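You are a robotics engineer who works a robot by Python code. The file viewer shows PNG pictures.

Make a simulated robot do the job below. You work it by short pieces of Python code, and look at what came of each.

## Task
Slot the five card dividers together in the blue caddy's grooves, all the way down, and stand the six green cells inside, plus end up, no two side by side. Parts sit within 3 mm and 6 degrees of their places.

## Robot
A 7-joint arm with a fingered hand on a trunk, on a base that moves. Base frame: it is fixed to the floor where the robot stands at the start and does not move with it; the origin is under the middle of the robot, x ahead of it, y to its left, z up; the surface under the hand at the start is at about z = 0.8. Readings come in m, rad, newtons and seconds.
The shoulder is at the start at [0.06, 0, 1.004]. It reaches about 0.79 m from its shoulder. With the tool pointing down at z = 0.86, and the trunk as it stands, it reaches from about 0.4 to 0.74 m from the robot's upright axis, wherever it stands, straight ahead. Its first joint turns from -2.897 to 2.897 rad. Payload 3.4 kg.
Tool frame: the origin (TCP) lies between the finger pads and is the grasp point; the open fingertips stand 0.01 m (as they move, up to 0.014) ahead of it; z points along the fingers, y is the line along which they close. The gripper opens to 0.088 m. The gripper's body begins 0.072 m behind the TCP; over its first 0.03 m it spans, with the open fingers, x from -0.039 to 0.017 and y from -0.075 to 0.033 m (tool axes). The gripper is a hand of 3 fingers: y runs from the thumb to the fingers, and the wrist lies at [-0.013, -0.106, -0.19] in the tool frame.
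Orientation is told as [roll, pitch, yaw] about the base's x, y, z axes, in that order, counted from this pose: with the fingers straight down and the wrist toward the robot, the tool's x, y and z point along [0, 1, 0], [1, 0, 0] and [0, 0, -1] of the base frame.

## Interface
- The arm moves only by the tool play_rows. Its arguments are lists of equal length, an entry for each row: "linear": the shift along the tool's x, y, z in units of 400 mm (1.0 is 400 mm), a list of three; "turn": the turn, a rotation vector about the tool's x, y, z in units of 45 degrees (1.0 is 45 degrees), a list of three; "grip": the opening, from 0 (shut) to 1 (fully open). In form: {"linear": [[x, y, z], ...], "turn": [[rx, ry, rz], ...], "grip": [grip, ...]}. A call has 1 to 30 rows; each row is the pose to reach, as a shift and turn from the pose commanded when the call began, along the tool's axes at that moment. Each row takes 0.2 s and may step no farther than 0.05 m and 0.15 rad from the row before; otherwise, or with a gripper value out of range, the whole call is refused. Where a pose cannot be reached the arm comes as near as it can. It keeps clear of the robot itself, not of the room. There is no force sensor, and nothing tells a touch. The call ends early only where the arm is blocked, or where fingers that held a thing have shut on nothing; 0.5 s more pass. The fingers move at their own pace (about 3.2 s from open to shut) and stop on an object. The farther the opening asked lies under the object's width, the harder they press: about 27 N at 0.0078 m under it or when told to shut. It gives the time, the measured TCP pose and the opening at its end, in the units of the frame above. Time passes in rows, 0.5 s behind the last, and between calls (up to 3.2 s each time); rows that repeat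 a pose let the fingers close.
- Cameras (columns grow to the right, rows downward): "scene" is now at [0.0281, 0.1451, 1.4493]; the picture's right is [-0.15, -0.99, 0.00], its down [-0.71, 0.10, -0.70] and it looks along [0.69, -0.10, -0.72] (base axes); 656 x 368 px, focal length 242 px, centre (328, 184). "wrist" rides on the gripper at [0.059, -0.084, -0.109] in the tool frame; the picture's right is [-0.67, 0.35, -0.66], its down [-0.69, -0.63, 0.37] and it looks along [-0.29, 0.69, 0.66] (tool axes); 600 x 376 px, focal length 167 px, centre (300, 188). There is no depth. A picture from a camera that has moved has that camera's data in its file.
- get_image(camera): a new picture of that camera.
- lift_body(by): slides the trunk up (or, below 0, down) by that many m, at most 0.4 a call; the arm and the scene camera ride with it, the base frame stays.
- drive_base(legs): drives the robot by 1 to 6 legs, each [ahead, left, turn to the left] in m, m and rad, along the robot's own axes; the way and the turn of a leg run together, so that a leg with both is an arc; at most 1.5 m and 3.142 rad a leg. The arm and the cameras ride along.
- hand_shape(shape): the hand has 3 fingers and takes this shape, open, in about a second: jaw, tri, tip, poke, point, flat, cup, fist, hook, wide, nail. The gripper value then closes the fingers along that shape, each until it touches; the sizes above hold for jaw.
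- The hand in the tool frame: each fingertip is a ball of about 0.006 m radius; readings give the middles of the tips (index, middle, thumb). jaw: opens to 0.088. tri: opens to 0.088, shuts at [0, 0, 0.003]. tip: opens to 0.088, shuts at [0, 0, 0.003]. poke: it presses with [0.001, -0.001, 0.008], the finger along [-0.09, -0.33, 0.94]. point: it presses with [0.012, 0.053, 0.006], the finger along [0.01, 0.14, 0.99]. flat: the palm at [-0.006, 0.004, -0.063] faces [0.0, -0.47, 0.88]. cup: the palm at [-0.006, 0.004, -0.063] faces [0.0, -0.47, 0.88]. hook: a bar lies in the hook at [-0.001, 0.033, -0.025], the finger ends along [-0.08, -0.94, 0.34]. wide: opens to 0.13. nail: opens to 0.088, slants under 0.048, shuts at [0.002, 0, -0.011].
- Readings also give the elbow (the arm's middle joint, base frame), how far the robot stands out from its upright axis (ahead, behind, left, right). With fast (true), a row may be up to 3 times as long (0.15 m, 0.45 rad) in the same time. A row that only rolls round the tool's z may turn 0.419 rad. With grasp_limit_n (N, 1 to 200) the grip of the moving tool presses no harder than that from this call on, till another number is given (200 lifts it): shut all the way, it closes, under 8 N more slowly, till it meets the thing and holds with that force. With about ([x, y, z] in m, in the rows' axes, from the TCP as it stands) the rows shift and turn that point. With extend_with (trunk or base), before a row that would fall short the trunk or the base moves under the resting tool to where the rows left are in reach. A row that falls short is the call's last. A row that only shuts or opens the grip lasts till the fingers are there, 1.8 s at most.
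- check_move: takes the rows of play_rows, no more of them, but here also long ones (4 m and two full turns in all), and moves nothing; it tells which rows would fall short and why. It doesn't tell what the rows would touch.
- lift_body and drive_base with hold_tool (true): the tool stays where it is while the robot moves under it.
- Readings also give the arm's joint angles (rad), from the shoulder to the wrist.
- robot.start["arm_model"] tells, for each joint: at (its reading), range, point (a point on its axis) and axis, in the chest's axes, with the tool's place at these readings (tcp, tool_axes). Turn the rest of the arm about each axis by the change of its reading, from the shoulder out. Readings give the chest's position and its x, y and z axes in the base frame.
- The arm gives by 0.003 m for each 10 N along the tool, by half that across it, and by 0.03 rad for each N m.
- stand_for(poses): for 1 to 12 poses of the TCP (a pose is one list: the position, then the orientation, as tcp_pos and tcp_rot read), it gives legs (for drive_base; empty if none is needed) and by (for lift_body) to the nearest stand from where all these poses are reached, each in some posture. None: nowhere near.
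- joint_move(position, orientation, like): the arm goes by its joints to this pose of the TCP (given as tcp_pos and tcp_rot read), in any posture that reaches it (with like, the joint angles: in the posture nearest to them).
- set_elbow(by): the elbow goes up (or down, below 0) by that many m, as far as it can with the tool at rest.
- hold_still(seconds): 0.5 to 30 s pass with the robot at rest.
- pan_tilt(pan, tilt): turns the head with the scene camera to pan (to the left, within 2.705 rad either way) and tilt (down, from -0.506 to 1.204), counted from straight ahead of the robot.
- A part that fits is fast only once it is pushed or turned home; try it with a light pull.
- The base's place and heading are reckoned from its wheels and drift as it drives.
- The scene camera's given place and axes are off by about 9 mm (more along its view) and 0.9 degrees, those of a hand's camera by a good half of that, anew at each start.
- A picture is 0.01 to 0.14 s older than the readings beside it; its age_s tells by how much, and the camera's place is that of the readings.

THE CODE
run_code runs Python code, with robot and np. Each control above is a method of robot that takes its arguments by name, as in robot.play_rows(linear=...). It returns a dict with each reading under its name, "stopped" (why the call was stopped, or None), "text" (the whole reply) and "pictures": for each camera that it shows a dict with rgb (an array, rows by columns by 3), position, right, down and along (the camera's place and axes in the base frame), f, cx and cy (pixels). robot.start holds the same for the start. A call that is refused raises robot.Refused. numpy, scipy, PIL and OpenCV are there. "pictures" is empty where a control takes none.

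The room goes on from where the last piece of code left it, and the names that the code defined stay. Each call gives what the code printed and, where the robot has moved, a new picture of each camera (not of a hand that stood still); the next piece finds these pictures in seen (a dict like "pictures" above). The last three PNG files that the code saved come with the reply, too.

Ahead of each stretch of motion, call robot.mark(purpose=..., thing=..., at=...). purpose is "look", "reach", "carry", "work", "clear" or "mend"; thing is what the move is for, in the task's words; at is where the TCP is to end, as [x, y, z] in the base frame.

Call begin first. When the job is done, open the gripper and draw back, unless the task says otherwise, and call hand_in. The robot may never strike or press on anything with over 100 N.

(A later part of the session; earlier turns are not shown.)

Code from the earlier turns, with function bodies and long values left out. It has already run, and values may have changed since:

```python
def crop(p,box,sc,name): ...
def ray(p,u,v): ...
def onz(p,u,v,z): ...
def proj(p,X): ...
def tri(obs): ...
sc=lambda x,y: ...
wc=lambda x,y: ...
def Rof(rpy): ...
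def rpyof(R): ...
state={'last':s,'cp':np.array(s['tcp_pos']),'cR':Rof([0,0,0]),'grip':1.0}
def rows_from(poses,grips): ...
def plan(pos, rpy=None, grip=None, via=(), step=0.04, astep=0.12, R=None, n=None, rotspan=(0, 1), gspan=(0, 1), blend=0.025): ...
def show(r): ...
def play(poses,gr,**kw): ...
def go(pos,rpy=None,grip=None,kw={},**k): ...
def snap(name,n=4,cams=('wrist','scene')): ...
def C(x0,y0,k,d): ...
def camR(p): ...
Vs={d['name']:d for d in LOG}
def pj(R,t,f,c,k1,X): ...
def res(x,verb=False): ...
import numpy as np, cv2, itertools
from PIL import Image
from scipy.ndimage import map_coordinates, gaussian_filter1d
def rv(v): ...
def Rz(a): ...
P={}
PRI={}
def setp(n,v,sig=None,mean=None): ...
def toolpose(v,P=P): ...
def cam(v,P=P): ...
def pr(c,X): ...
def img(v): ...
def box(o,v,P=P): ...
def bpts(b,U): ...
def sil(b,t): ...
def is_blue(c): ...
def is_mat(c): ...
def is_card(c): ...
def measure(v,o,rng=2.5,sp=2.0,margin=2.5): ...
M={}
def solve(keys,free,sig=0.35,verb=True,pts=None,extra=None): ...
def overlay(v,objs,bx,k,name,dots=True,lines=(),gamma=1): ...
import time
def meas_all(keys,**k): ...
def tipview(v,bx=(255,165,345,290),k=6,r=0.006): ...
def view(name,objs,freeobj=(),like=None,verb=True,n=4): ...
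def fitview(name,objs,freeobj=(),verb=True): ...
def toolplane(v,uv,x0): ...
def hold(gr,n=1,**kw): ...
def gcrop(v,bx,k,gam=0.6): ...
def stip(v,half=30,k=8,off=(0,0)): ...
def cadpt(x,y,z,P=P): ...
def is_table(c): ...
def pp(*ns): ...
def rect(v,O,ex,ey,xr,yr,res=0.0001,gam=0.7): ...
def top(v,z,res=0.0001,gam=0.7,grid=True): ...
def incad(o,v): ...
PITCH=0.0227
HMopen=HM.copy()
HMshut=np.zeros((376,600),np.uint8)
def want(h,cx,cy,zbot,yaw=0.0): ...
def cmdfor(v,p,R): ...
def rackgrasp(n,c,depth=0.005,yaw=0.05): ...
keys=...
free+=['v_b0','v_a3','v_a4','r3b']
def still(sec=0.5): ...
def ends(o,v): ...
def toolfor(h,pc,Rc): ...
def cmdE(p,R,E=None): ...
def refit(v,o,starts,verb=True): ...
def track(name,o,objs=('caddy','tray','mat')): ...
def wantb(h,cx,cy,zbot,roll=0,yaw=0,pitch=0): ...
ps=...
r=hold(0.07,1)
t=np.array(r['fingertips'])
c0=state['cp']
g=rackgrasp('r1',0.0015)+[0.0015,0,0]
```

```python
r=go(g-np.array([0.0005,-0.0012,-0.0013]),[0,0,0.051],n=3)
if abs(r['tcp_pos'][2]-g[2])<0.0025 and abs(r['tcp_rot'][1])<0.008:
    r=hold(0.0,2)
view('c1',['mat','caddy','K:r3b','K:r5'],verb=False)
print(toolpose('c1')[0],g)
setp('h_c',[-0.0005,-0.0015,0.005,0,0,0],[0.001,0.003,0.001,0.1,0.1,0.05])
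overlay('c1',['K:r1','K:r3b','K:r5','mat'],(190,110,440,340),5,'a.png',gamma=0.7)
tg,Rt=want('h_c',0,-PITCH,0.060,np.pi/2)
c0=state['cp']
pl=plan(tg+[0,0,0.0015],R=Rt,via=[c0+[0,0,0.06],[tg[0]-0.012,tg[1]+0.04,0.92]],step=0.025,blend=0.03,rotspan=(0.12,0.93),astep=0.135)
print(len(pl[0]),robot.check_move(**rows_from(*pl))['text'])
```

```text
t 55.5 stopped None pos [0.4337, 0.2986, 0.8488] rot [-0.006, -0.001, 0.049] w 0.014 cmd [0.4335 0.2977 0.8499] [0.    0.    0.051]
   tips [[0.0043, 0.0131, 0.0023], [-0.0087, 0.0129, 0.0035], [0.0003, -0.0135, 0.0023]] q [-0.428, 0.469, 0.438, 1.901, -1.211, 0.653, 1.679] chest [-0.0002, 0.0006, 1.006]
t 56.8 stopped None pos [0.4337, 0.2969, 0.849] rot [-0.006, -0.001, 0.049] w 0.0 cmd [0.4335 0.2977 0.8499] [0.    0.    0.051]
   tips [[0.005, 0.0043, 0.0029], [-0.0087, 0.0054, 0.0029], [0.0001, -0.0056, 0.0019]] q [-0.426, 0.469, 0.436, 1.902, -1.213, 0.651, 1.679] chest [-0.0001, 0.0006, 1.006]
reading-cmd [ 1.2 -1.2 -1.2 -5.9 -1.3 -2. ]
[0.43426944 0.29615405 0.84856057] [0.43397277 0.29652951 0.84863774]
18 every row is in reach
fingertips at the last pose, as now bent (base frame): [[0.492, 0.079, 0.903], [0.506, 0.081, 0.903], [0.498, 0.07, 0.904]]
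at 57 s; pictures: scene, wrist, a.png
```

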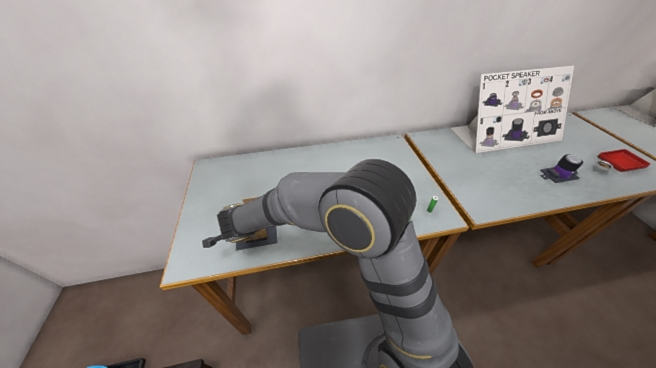

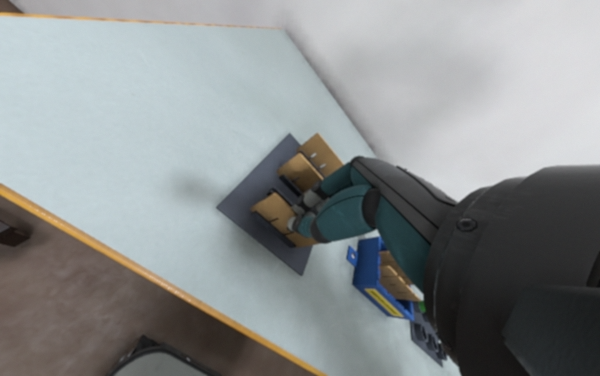

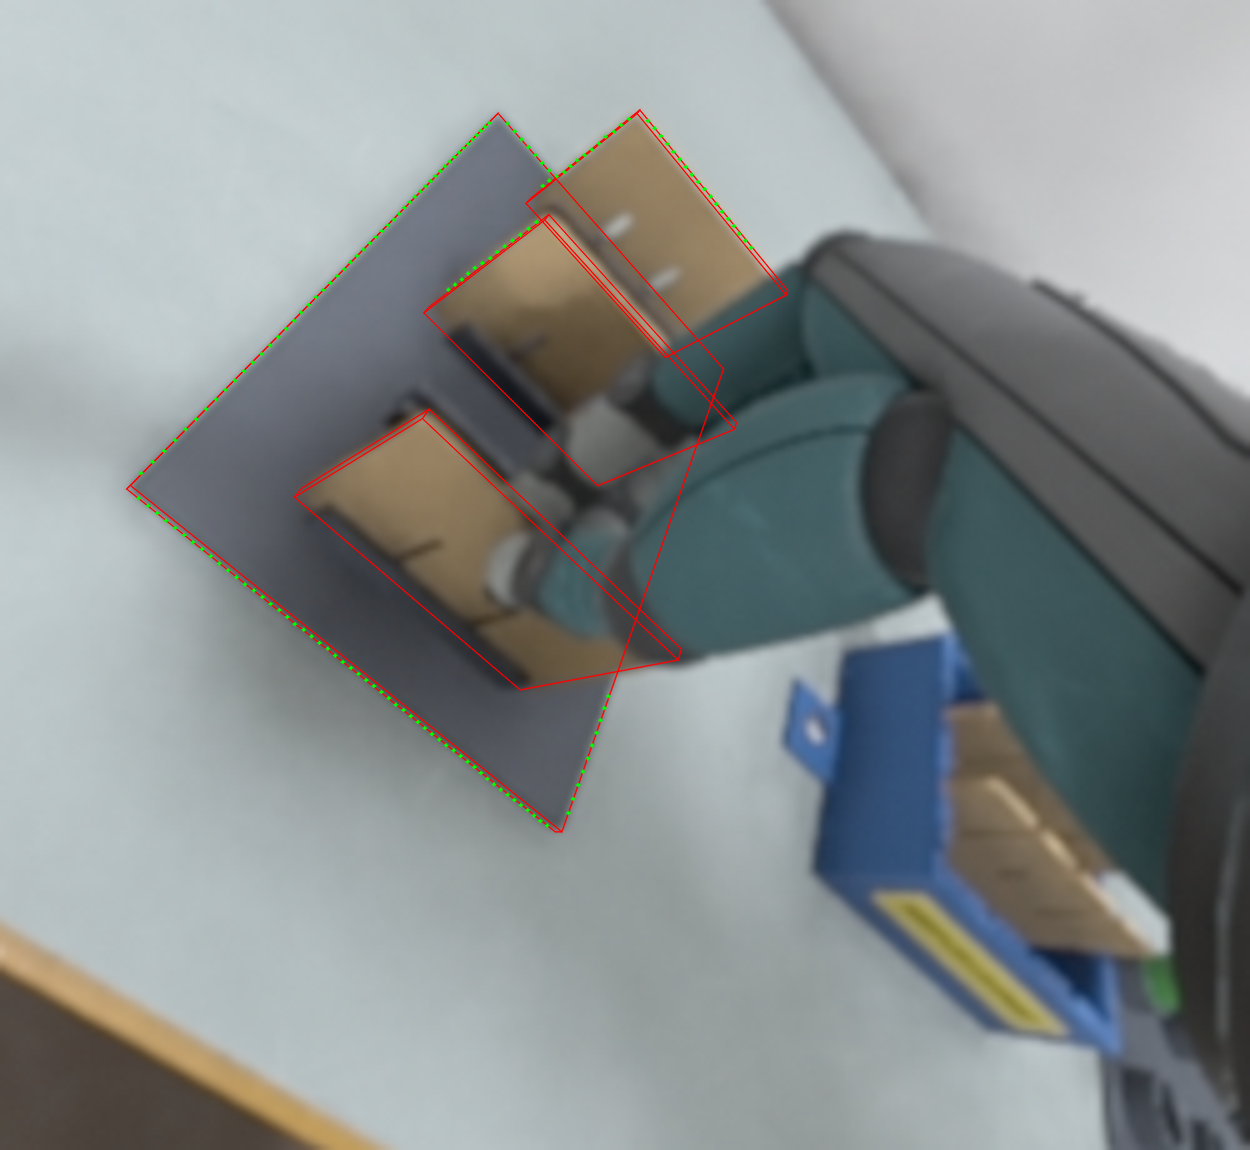

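```python
robot.mark(purpose='carry',thing='first short card divider',at=want('h_c',0,-PITCH,0.017,np.pi/2)[0].tolist())
r=play(*pl)
view('c2',['caddy','tray','mat'])
refit('c2','K:h_c',[P['h_c']+[0,0,0,a,b,0] for a in(-0.04,0,0.04) for b in(-0.05,0,0.06,0.12)])
overlay('c2',['K:h_c','L:p1','L:p2','caddy'],(185,140,350,300),7,'a.png',gamma=0.7)
```

```text
t 60.9 stopped None pos [0.4969, 0.0761, 0.9051] rot [-0.004, -0.002, 1.62] w 0.0 cmd [0.4967 0.076  0.9076] [0.   0.   1.62]
   tips [[0.0052, 0.0047, 0.0046], [-0.0088, 0.0035, 0.0039], [-0.001, -0.0062, 0.0017]] q [0.894, 1.082, 1.377, 1.511, -0.449, 1.168, -1.262] chest [-0.0, 0.0002, 1.006]
reading-cmd [-0.1 -0.3 -2.2  2.2 -3.9  0.2]
   c2 caddy 55 mean -0.09 rms 0.20;   c2 tray 73 mean -0.10 rms 0.18;   c2 mat 67 mean 0.05 rms 0.10;cost 17.9 it 2
v_c2 [-0.7  1.6 -2.1  2.2 -2.1  1.5] +- [0.1 0.1 0.1 0.7 1.2 0.4]
score 29.3 35
h_c [-0.8, -1.1, 6.7, 15.5, 129.8, -21.2]
K:h_c c2 {'botL': [-36.5, -26.9, 61.9], 'botR': [32.8, -28.3, 61.1], 'topL': [-35.8, -20.7, 110.5], 'topR': [33.6, -22.1, 109.6]}
at 61 s; pictures: scene, wrist, a.png
```

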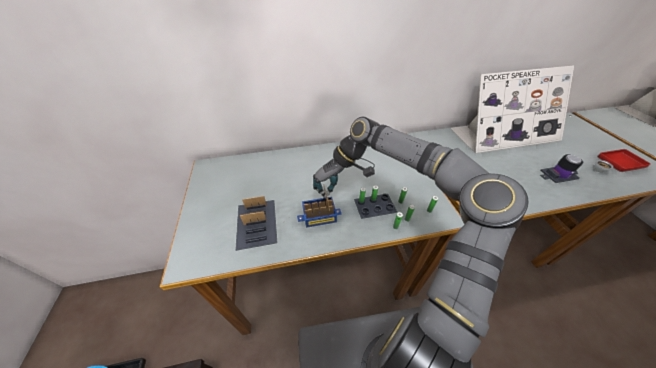

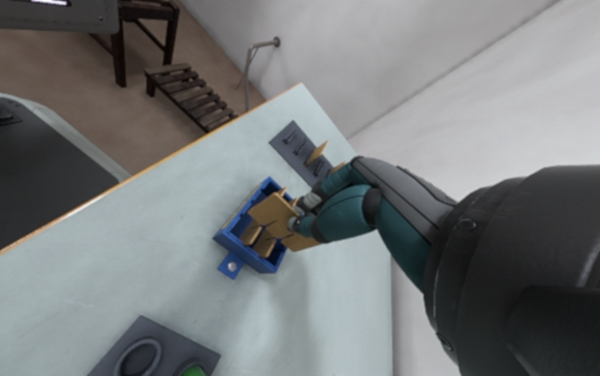

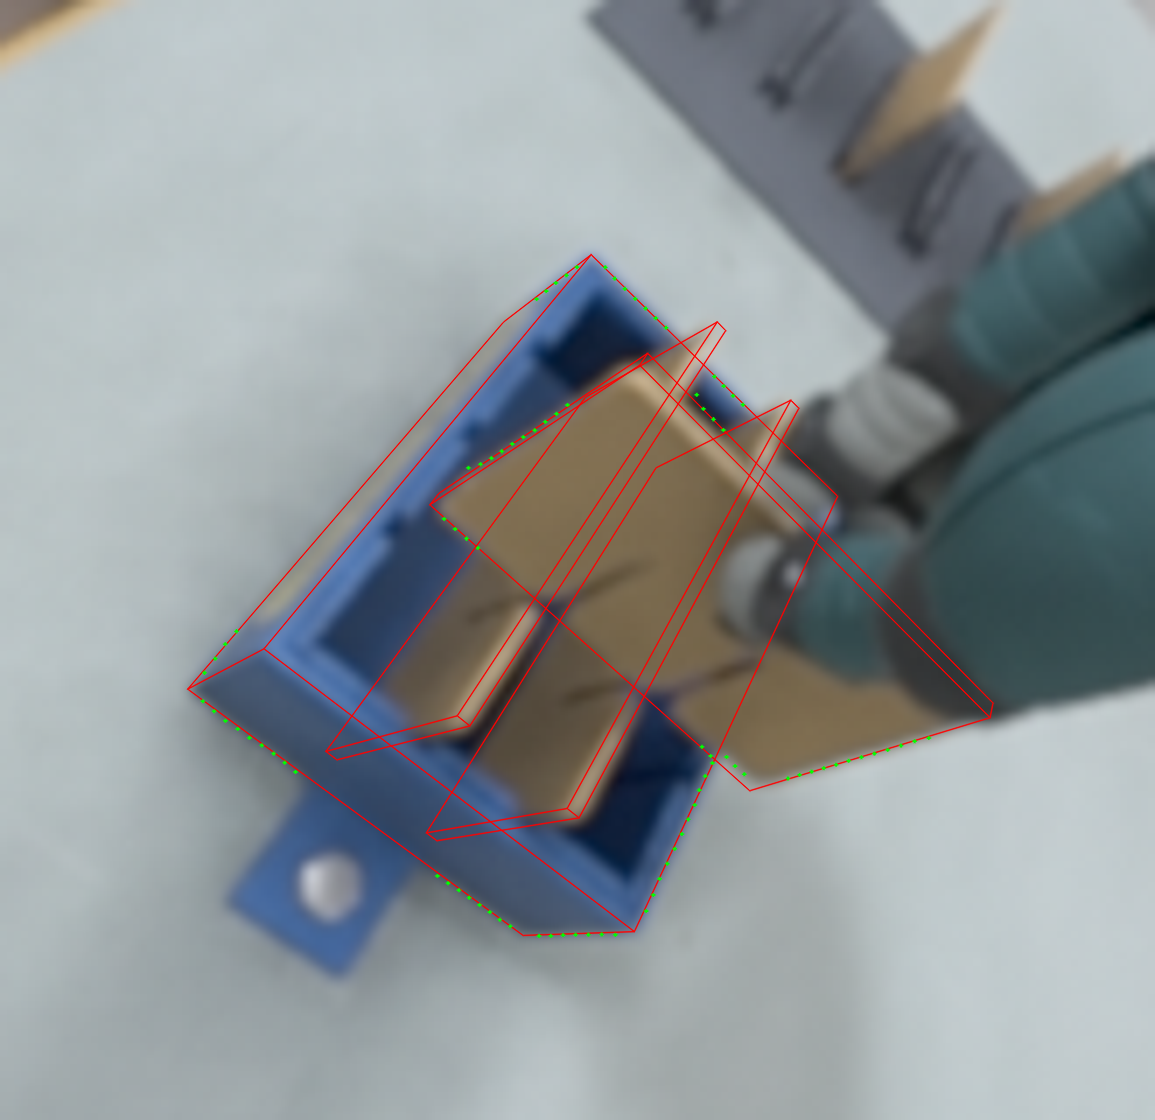

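```python
from scipy.special import ndtr
measure0=measure
def meas_top(v,o,rng=2.5,sp=2.0,sg=1.05):
    # three-level profile (near face, top face, background); gives the middle line of the top face
    I=img(v);c=cam(v);b=box(o,v);out=[]
    near=0 if (b[1].T@(c[1]-b[0]))[0]<0 else 1
    A,B=pr(c,bpts(b,np.array([.5,0,1]))),pr(c,bpts(b,np.array([.5,1,1])));L=np.linalg.norm(B-A)
    n=np.array([B[1]-A[1],A[0]-B[0]])/L
    if n@(pr(c,bpts(b,np.array([1-near,.5,1])))-pr(c,bpts(b,np.array([near,.5,1]))))<0: n=-n
    tt=(B-A)/L
    for t in np.linspace(3/L,1-3/L,int(L/sp)):
        U=np.array([.5,t,1]);u=pr(c,bpts(b,U))
        if not(8<u[0]<I.shape[1]-8 and 8<u[1]<I.shape[0]-8): continue
        if (HMshut if Vs[v]['r']['width']<0.006 else HMopen)[int(u[1]),int(u[0])] or HMshut[int(u[1]),int(u[0])]: continue
        if np.linalg.norm(u-[297,208])<8: continue
        yy=(t-.5)*2*b[3][1]
        if o[0]=='L' and min(abs(yy-np.array([-.0227,0,.0227])))<0.006: continue
        w=abs(n@(pr(c,bpts(b,np.array([1,t,1])))-pr(c,bpts(b,np.array([0,t,1])))))
        best=None;cs=[]
        s0s=np.arange(-rng,rng+.01,0.1);ss=np.arange(-w/2-3.0,w/2+2.01,0.5)
        pts=u+(s0s[:,None]+ss[None,:])[...,None]*n-0.5
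        pf=np.mean([np.stack([map_coordinates(I[...,ch],[pts[...,1]+k*tt[1],pts[...,0]+k*tt[0]],order=1) for ch in range(3)],-1) for k in(-1,0,1)],0)
        f1=ndtr((ss+w/2)/sg);f2=ndtr((ss-w/2)/sg)
        for q in pf:
            a=q[:2].mean(0)
            if not is_card(a): cs.append(1e9);continue
            D=np.zeros((len(ss),3,5));D[:,:,0]=(1-f1)[:,None]*a;D[:,:,1]=(f1-f2)[:,None]*np.array([1,.82,.6])*a[0]
            for ch in range(3): D[:,ch,2+ch]=f2
            D=D.reshape(-1,5);x=np.linalg.lstsq(D,q.ravel(),rcond=None)[0]
            e=((D@x-q.ravel())**2).mean();var=q.var(0).mean()
            cs.append((e+0.3)/(var+0.3) if 1.08<x[1]<3 and x[2:].min()>-10 else 1e9)
        i=int(np.argmin(cs))
        if cs[i]>0.08 or i in(0,len(cs)-1) or max(cs[i-1],cs[i+1])>1e8: continue
        out.append(np.r_[U,u+s0s[i]*n,n])
    return np.array(out).reshape(-1,7)
PLACED=['L:p1','L:p2']
def cardmask(v,objs,grow=2):
    m=np.zeros((376,600),np.uint8);c=cam(v)
    for o in objs:
        b=box(o,v);U=np.array(list(itertools.product([0,1],[0,1],[0,1])),float)
        cv2.fillConvexPoly(m,cv2.convexHull((pr(c,bpts(b,U))-.5).round().astype(np.int32)),1)
    return cv2.dilate(m,np.ones((2*grow+1,)*2,np.uint8))
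def measure(v,o,rng=2.5,**k):
    m=measure0(v,o,rng=rng,**k)
    if ':' in o and not v.startswith('S:'):
        m=np.vstack([m[m[:,2]<0.999],meas_top(v,o,rng)])
    return m
kp=[(v,o) for v in ['b15','c2','c0'] for o in PLACED]+[(v,'L:p1') for v in ['b2','b3']]
def meas_placed(kp,held={}):
    for v,o in kp:
        m=measure(v,o,rng=1.5);m=m[m[:,2]>0.76]
        if v in held and len(m): m=m[cardmask(v,[held[v]],3)[m[:,4].astype(int),m[:,3].astype(int)]==0]
        M[v,o]=m
keys+=[(v,o) for v in ['c2','b15','b2'] for o in ['caddy','tray','mat']]+[('c0',o) for o in ['caddy','mat','K:r1','K:r3b','K:r5']]+[(v,o) for v in ['b15','b2'] for o in ['K:r3b','K:r5']]
free+=['v_c2','v_b15','v_b2','v_c0','p1','p2']
kp.remove(('b3','L:p1'))
t0=time.time()
for it in range(2): meas_all(keys,rng=1.5);meas_placed(kp,{'c2':'K:h_c'});solve(keys+kp,free,verb=False)
pp('he_t','he_r','zt','cad','cadD','cardD','mat','r1','r3b','r4','r5','v_c2');print(time.time()-t0)
incad('L:p1','c2');incad('L:p2','c2');print([len(M[k]) for k in kp])
refit('c2','K:h_c',[PRI['h_c'][0]+[0,0,0,a,b,0] for a in(-0.03,0,0.03) for b in(0.04,0.08,0.12)])
overlay('c2',['K:h_c','L:p1','L:p2','caddy'],(200,165,340,290),9,'a.png',gamma=0.7)
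Image.fromarray(gcrop('S:c2',(295,170,345,230),18,0.7)).save('b.png')
```

```text
he_t [2.8, -4.3, -6.3]
he_r [-5.5, -11.7, -1.9]
zt [801.7]
cad [498.0, 97.8, 49.8]
cadD [76.2, 98.8, 37.3]
cardD [92.5, 69.8, 48.8, 2.2]
mat [498.1, 297.8, 50.3, 169.7, 119.8, 2.1]
r1 [434.3, 294.6, 852.9, -0.3, 1.2, 51.8]
r3b [498.5, 301.2, 852.5, -3.9, 3.8, 50.9]
r4 [530.4, 299.6, 852.5, -1.6, -1.5, 48.7]
r5 [561.8, 301.0, 852.5, -4.0, 2.7, 41.7]
v_c2 [-0.2, 0.4, -2.3, 1.9, -1.9, 0.8]
15.489444255828857
L:p1 c2 {'botL': [-11.7, 47.1, 3.4], 'botR': [-11.7, -45.4, 3.3], 'topL': [-11.5, 47.1, 52.1], 'topR': [-11.5, -45.4, 52.1]}
L:p2 c2 {'botL': [11.7, 46.5, 2.7], 'botR': [11.9, -46.0, 2.7], 'topL': [11.6, 46.5, 51.5], 'topR': [11.8, -46.0, 51.5]}
[26, 9, 9, 9, 12, 11, 23]
score 35.5 40
h_c [-1.0, -1.0, 5.6, -5.2, 95.8, -13.2]
K:h_c c2 {'botL': [-36.1, -26.4, 60.4], 'botR': [33.6, -27.3, 61.0], 'topL': [-36.5, -21.8, 109.0], 'topR': [33.3, -22.7, 109.5]}
at 61 s; pictures: a.png, b.png
```

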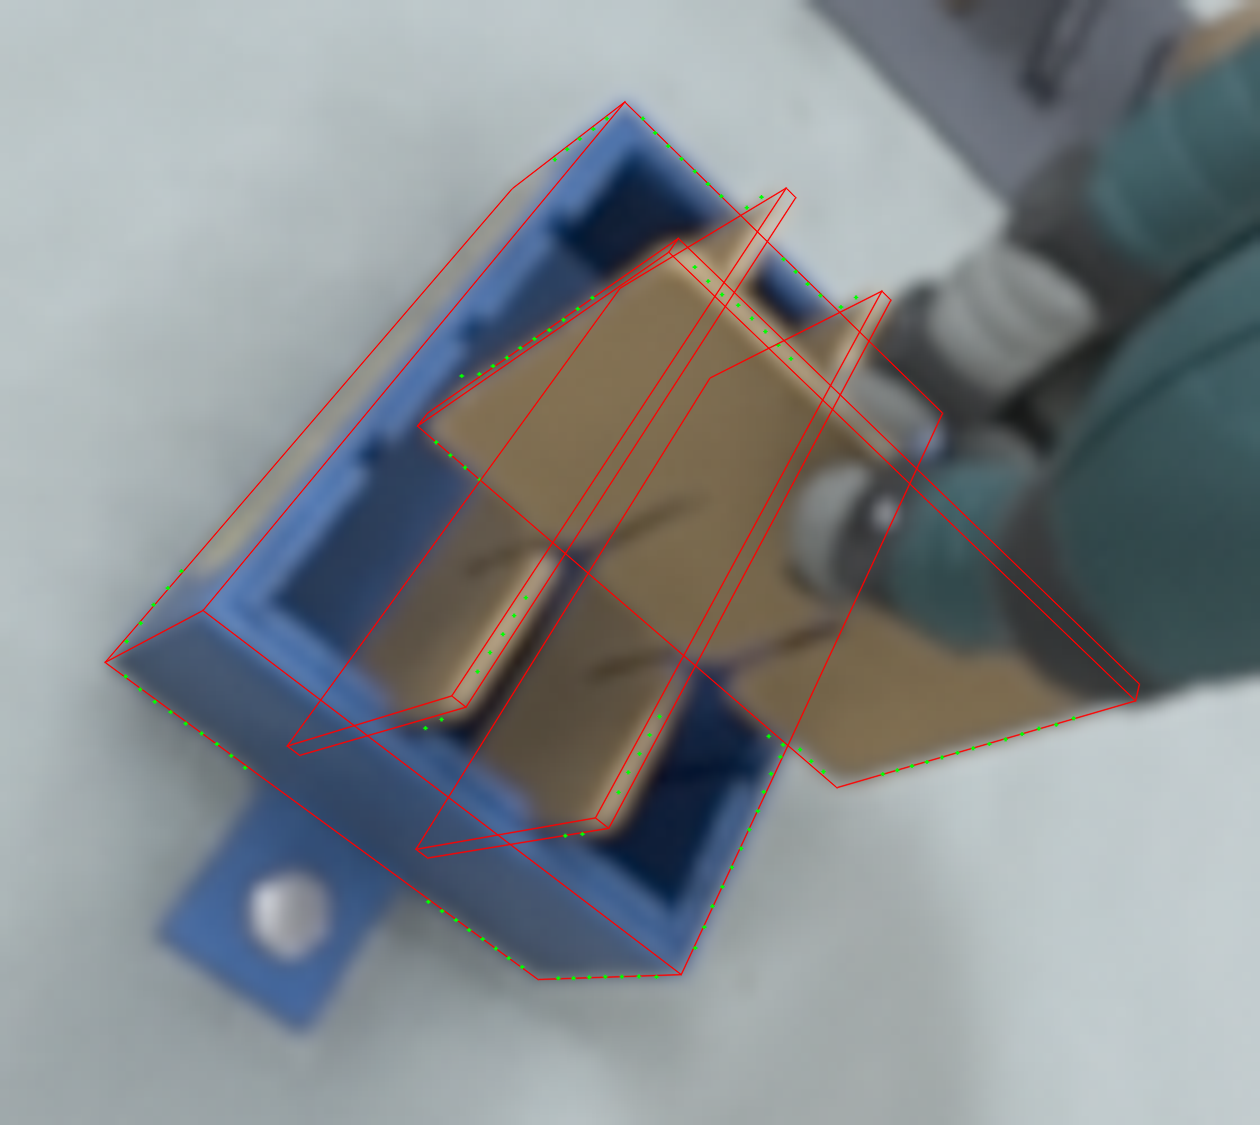

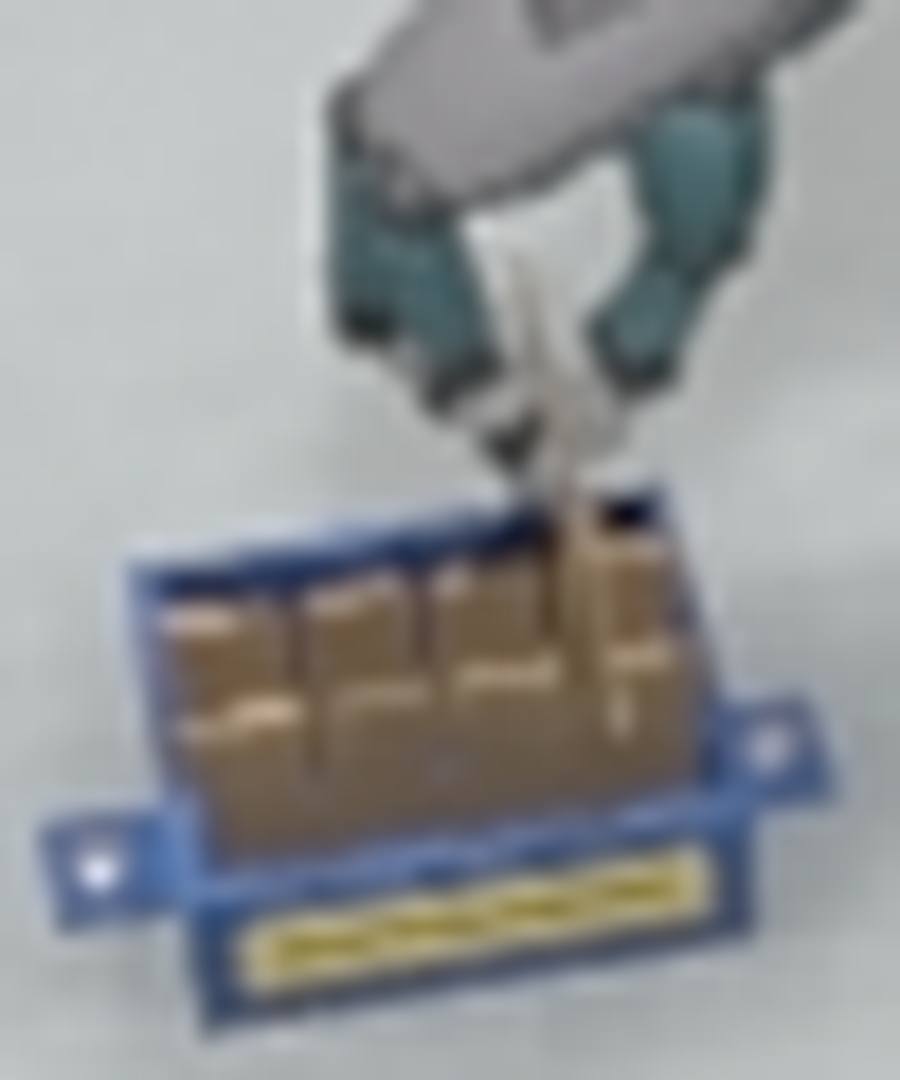

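```python
fitview('b13',['caddy','tray','mat'],verb=False);refit('b13','L:h_b',[np.array([-1.3,-0.6,4.7,5.6,69.9,13.3])*1e-3])
def wantk(h,cx,cy,zbot,roll=0,yaw=0,pitch=0): return wantb(h,cx,cy,zbot,roll,np.pi/2+yaw,pitch)
PRI['h_c']=(np.array([-0.7,-1.2,5.0,0,90,0])*1e-3,np.array([0.001,0.003,0.001,0.1,0.1,0.05]))
p,R=cmdfor('c2',*wantk('h_c',0.0002,-PITCH+0.0007,0.0535))
go(p,R=R,n=3)
e=track('c3','K:h_c')
overlay('c3',['K:h_c','caddy'],(200,165,340,290),9,'a.png',gamma=0.7)
Image.fromarray(gcrop('S:c3',(295,170,345,230),18,0.7)).save('b.png')
```

```text
score 40.3 44
h_b [-0.9, -1.0, 4.8, 7.0, 67.5, 22.5]
L:h_b b13 {'botL': [11.4, 46.9, 27.8], 'botR': [12.2, -45.6, 28.1], 'topL': [11.6, 47.0, 76.6], 'topR': [12.4, -45.5, 76.9]}
t 61.9 stopped None pos [0.4997, 0.0748, 0.8989] rot [0.004, -0.094, 1.627] w 0.0 cmd [0.4984 0.0769 0.9007] [ 0.007 -0.094  1.633]
   tips [[0.0052, 0.0047, 0.0046], [-0.0088, 0.0035, 0.0039], [-0.001, -0.0062, 0.0017]] q [0.911, 1.157, 1.384, 1.487, -0.417, 1.173, -1.319] chest [-0.0, 0.0002, 1.006]
reading-cmd [ 0.8 -1.5 -1.7  0.1 -2.6 -5.8]
v_c3 [0.6, -0.9, -2.6, -0.5, -0.9, -3.9]
score 34.2 36
h_c [-1.2, -0.8, 6.0, -8.7, 89.8, -11.5]
K:h_c c3 {'botL': [-34.1, -23.3, 53.4], 'botR': [35.7, -23.6, 53.6], 'topL': [-34.2, -23.5, 102.2], 'topR': [35.6, -23.7, 102.3]}
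at 62 s; pictures: scene, wrist, a.png, b.png
```

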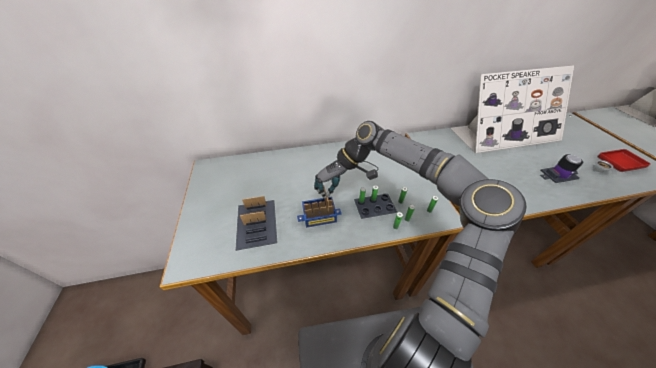

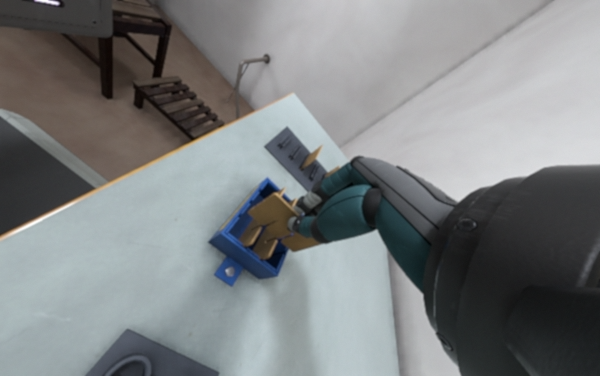

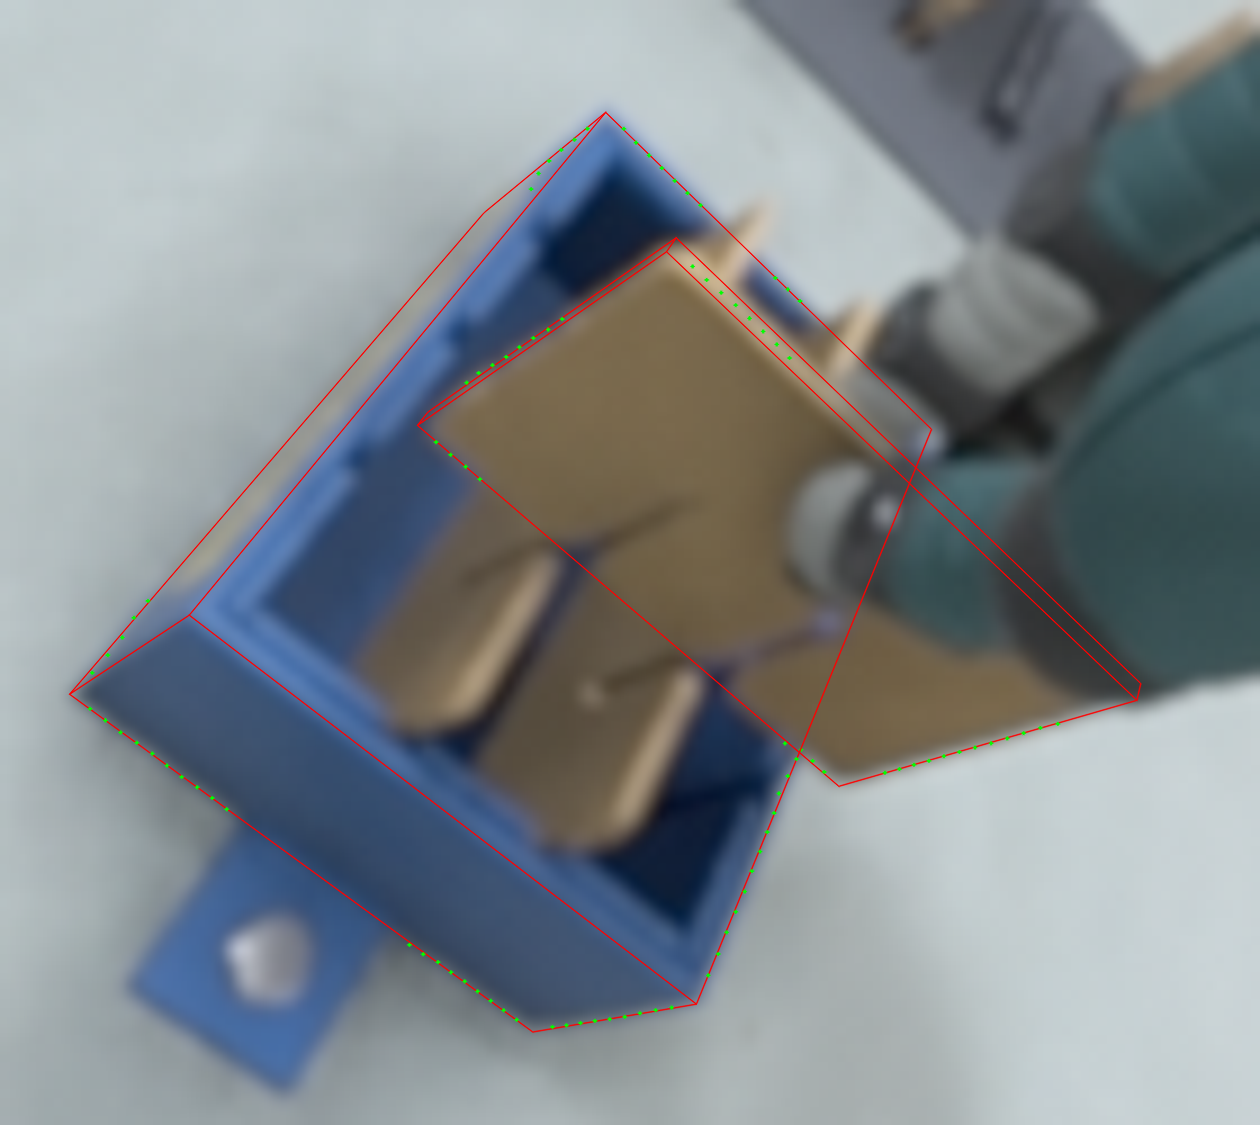

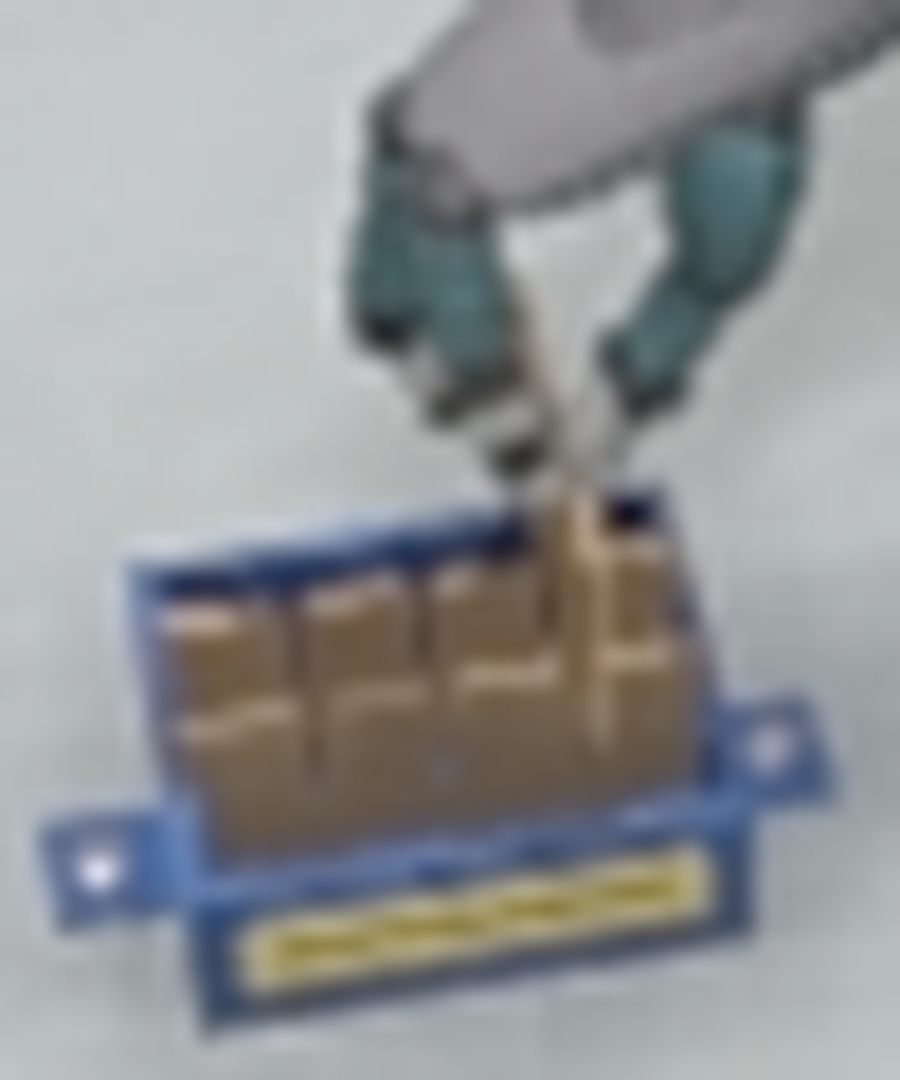

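```python
def lower(v,h,cx,cy,zs,**k):
    return play([cmdfor(v,*wantk(h,cx,cy,z,**k)) for z in zs],[0]*len(zs))
robot.mark(purpose='work',thing='first short card divider',at=want('h_c',0,-PITCH,0.017,np.pi/2)[0].tolist())
lower('c3','h_c',0.0002,-PITCH+0.0002,[0.0528,0.0505,0.047,0.043])
e=track('c4','K:h_c')
overlay('c4',['K:h_c','caddy'],(200,165,340,290),9,'a.png',gamma=0.7)
```

```text
t 63.0 stopped None pos [0.4975, 0.0779, 0.8886] rot [0.006, -0.094, 1.635] w 0.0 cmd [0.4978 0.078  0.8903] [ 0.009 -0.09   1.636]
   tips [[0.0052, 0.0047, 0.0046], [-0.0088, 0.0035, 0.0039], [-0.001, -0.0062, 0.0017]] q [0.906, 1.169, 1.37, 1.496, -0.424, 1.159, -1.332] chest [-0.0, 0.0002, 1.006]
reading-cmd [ 0.3 -1.  -2.1  3.8 -2.8 -0.8]
v_c4 [0.3, -0.2, -1.7, 3.7, -2.0, 1.7]
score 31.2 35
h_c [-0.8, -1.1, 5.2, -2.1, 95.7, -18.5]
K:h_c c4 {'botL': [-34.9, -21.4, 43.4], 'botR': [34.9, -21.5, 43.0], 'topL': [-34.6, -21.3, 92.2], 'topR': [35.2, -21.4, 91.8]}
at 63 s; pictures: scene, wrist, a.png
```

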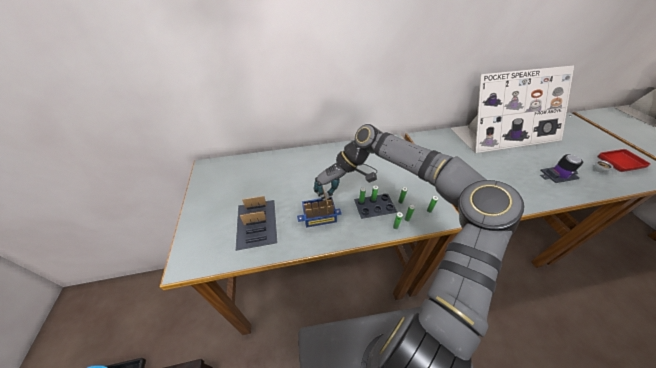

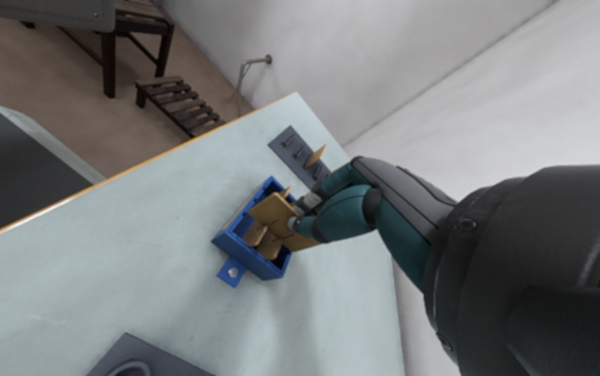

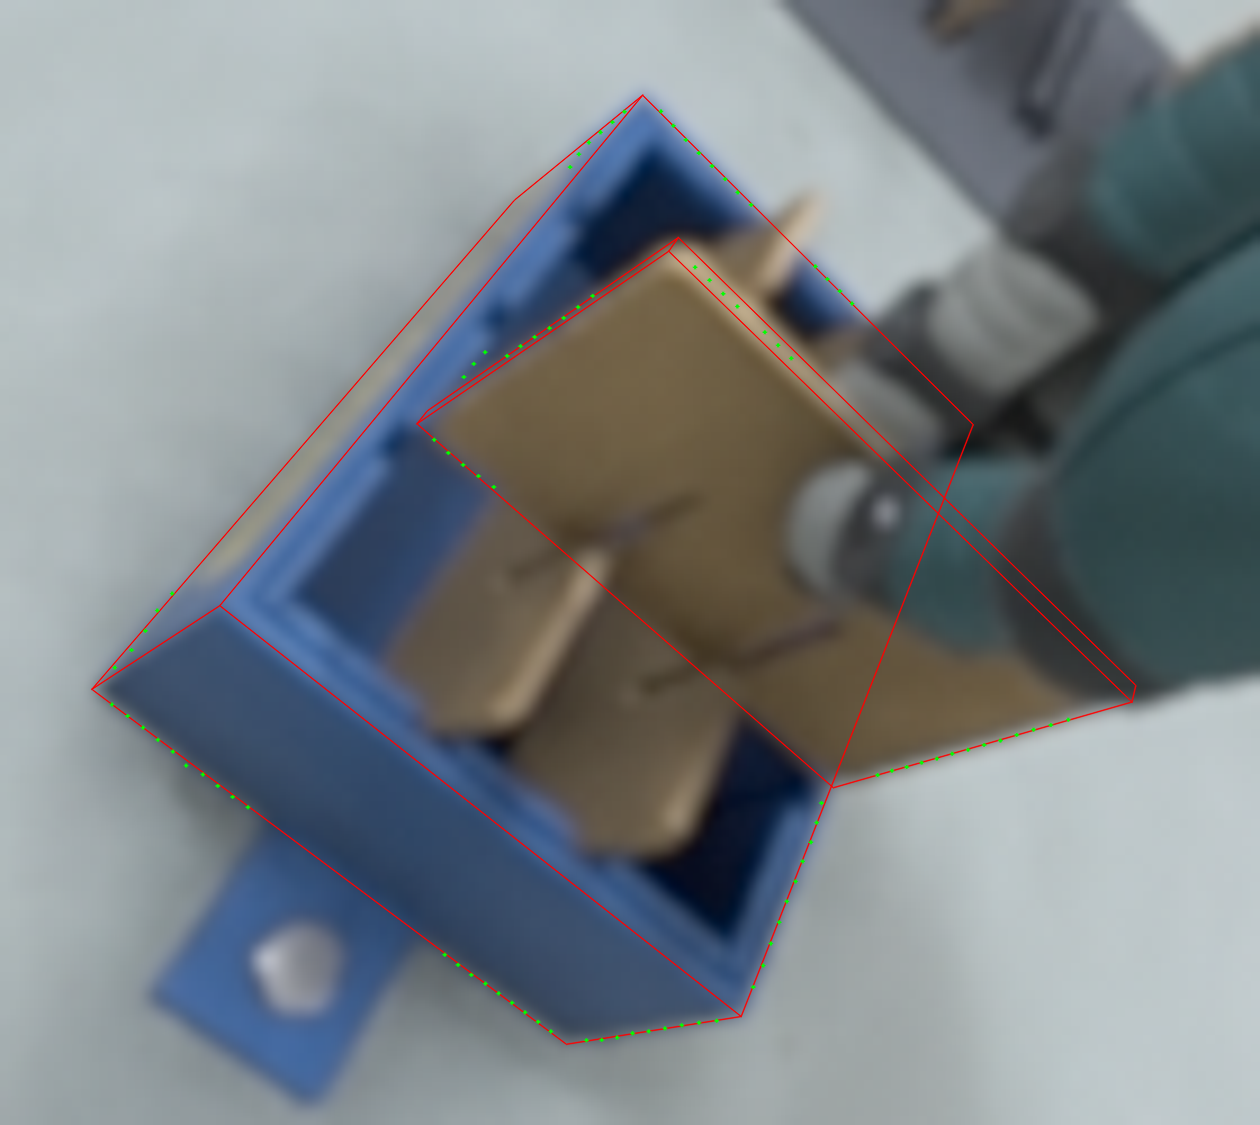

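```python
def rel(steps):
    c0=state['cp'];Rc=Rz(P['cad'][2]);return play([(c0+Rc@np.array(s_)*1e-3,state['cR']) for s_ in steps],[state['grip']]*len(steps))
rel([(0,-0.4,-3),(0,-0.5,-6.5),(0,-0.5,-9.5),(0,-0.5,-12)])
e=track('c5','K:h_c')
overlay('c5',['K:h_c','caddy'],(200,160,345,290),8,'a.png',gamma=0.7)
```

```text
t 64.1 stopped None pos [0.4992, 0.0768, 0.876] rot [0.006, -0.094, 1.637] w 0.0 cmd [0.4978 0.0775 0.8783] [ 0.009 -0.09   1.636]
   tips [[0.0052, 0.0047, 0.0046], [-0.0088, 0.0035, 0.0039], [-0.001, -0.0062, 0.0017]] q [0.902, 1.189, 1.351, 1.499, -0.435, 1.141, -1.346] chest [-0.0, 0.0002, 1.006]
reading-cmd [ 1.3 -0.8 -2.5  3.8 -2.8  1.2]
v_c5 [0.7, -0.7, -2.0, 3.4, -1.1, 1.2]
score 27.2 32
h_c [-0.7, -1.1, 5.1, 14.9, 88.3, -23.9]
K:h_c c5 {'botL': [-35.4, -21.7, 31.6], 'botR': [34.4, -22.1, 30.0], 'topL': [-34.2, -22.0, 80.4], 'topR': [35.5, -22.4, 78.8]}
at 64 s; pictures: scene, wrist, a.png
```

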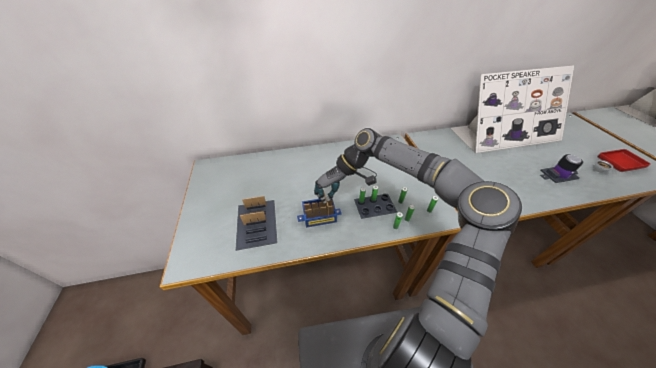

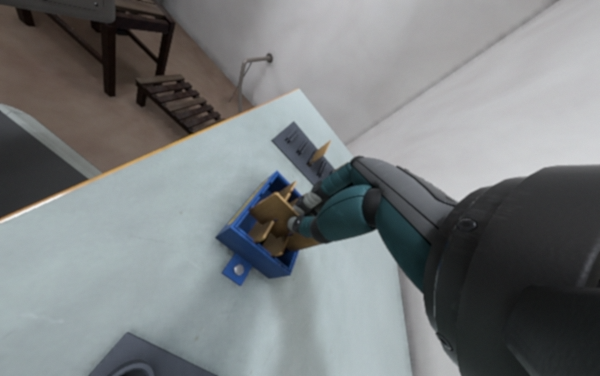

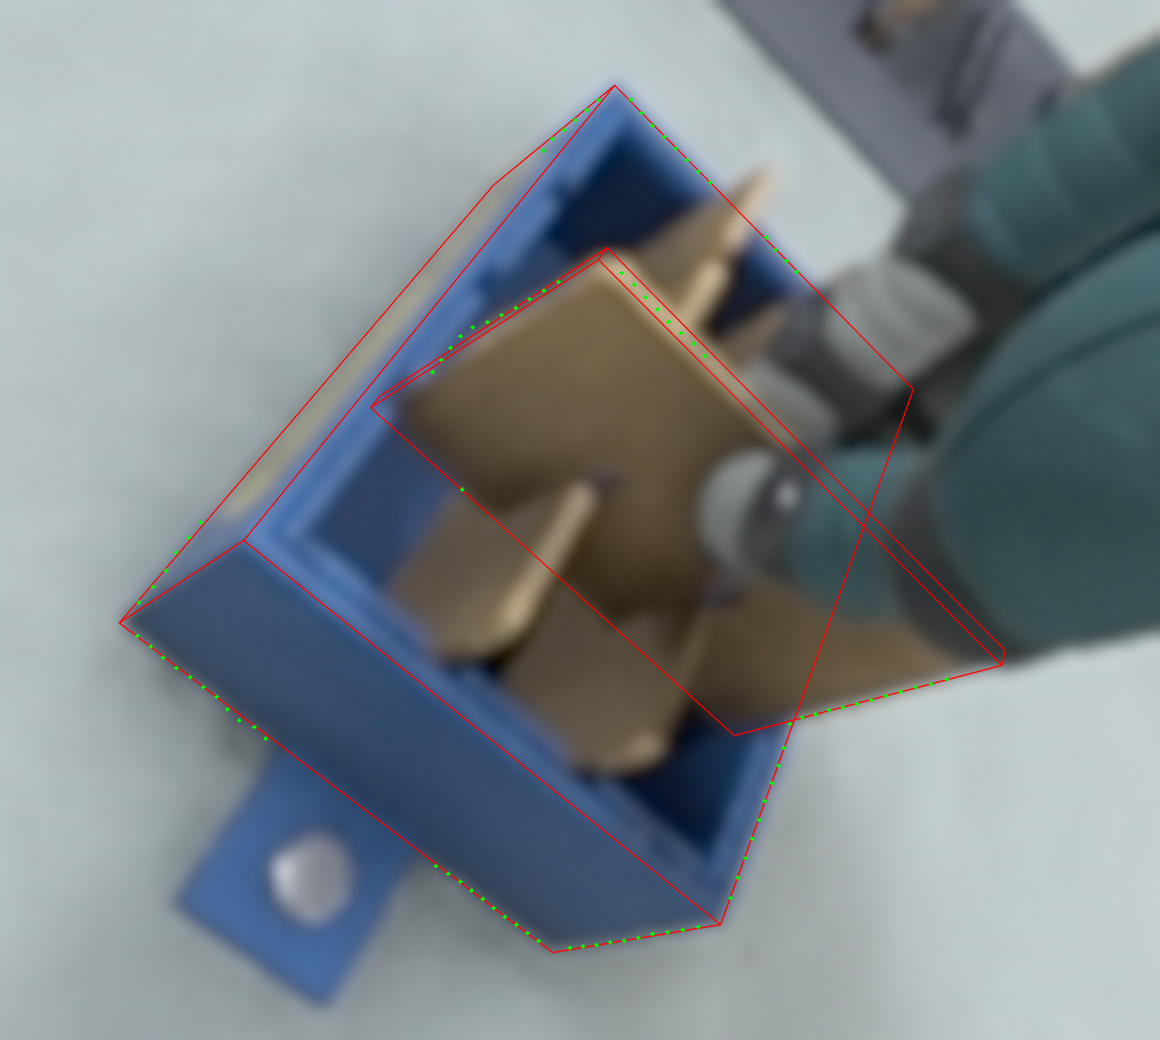

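```python
r=rel([(-0.2,0,-3),(-0.3,0,-6),(-0.3,0,-9),(-0.3,0,-12)])
e=track('c6','K:h_c');vv='c6'
if P['v_c6'][2]<-0.0008:
    hold(0.08,1);view('c7',['caddy','tray','mat'],verb=False);vv='c7'
for i,y in [(3,-PITCH),(4,0),(5,PITCH)]: setp(f'p{i}',np.r_[cadpt(0,y,0.0518),0,0,P['cad'][2]+np.pi/2],[.002,.002,.003,.03,.03,.02])
overlay(vv,['K:p3','caddy'],(200,145,350,290),8,'a.png',gamma=0.7)
```

```text
t 65.2 stopped None pos [0.4995, 0.0758, 0.8662] rot [0.006, -0.094, 1.635] w 0.0 cmd [0.4975 0.0774 0.8663] [ 0.009 -0.09   1.636]
   tips [[0.0052, 0.0047, 0.0046], [-0.0088, 0.0035, 0.0039], [-0.001, -0.0062, 0.0017]] q [0.899, 1.204, 1.333, 1.506, -0.443, 1.122, -1.356] chest [-0.0001, 0.0002, 1.006]
reading-cmd [ 0.9 -1.6 -1.3  3.8 -2.8 -0.8]
v_c6 [0.8, -0.7, -1.3, 3.2, -1.6, 0.6]
score 14.1 20
h_c [-0.6, -1.1, 5.1, 22.4, 107.9, -17.9]
K:h_c c6 {'botL': [-35.9, -22.7, 20.6], 'botR': [33.8, -22.8, 18.5], 'topL': [-34.4, -22.0, 69.4], 'topR': [35.3, -22.1, 67.3]}
t 66.6 stopped None pos [0.4997, 0.076, 0.8662] rot [0.006, -0.094, 1.635] w 0.0065 cmd [0.4975 0.0774 0.8663] [ 0.009 -0.09   1.636]
   tips [[0.0049, 0.0108, 0.0039], [-0.0085, 0.0098, 0.0027], [-0.0002, -0.0105, 0.0025]] q [0.899, 1.204, 1.333, 1.506, -0.443, 1.122, -1.356] chest [-0.0, 0.0002, 1.006]
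reading-cmd [ 1.1 -1.4 -1.2  3.8 -2.8 -0.8]
at 67 s; pictures: scene, wrist, a.png
```

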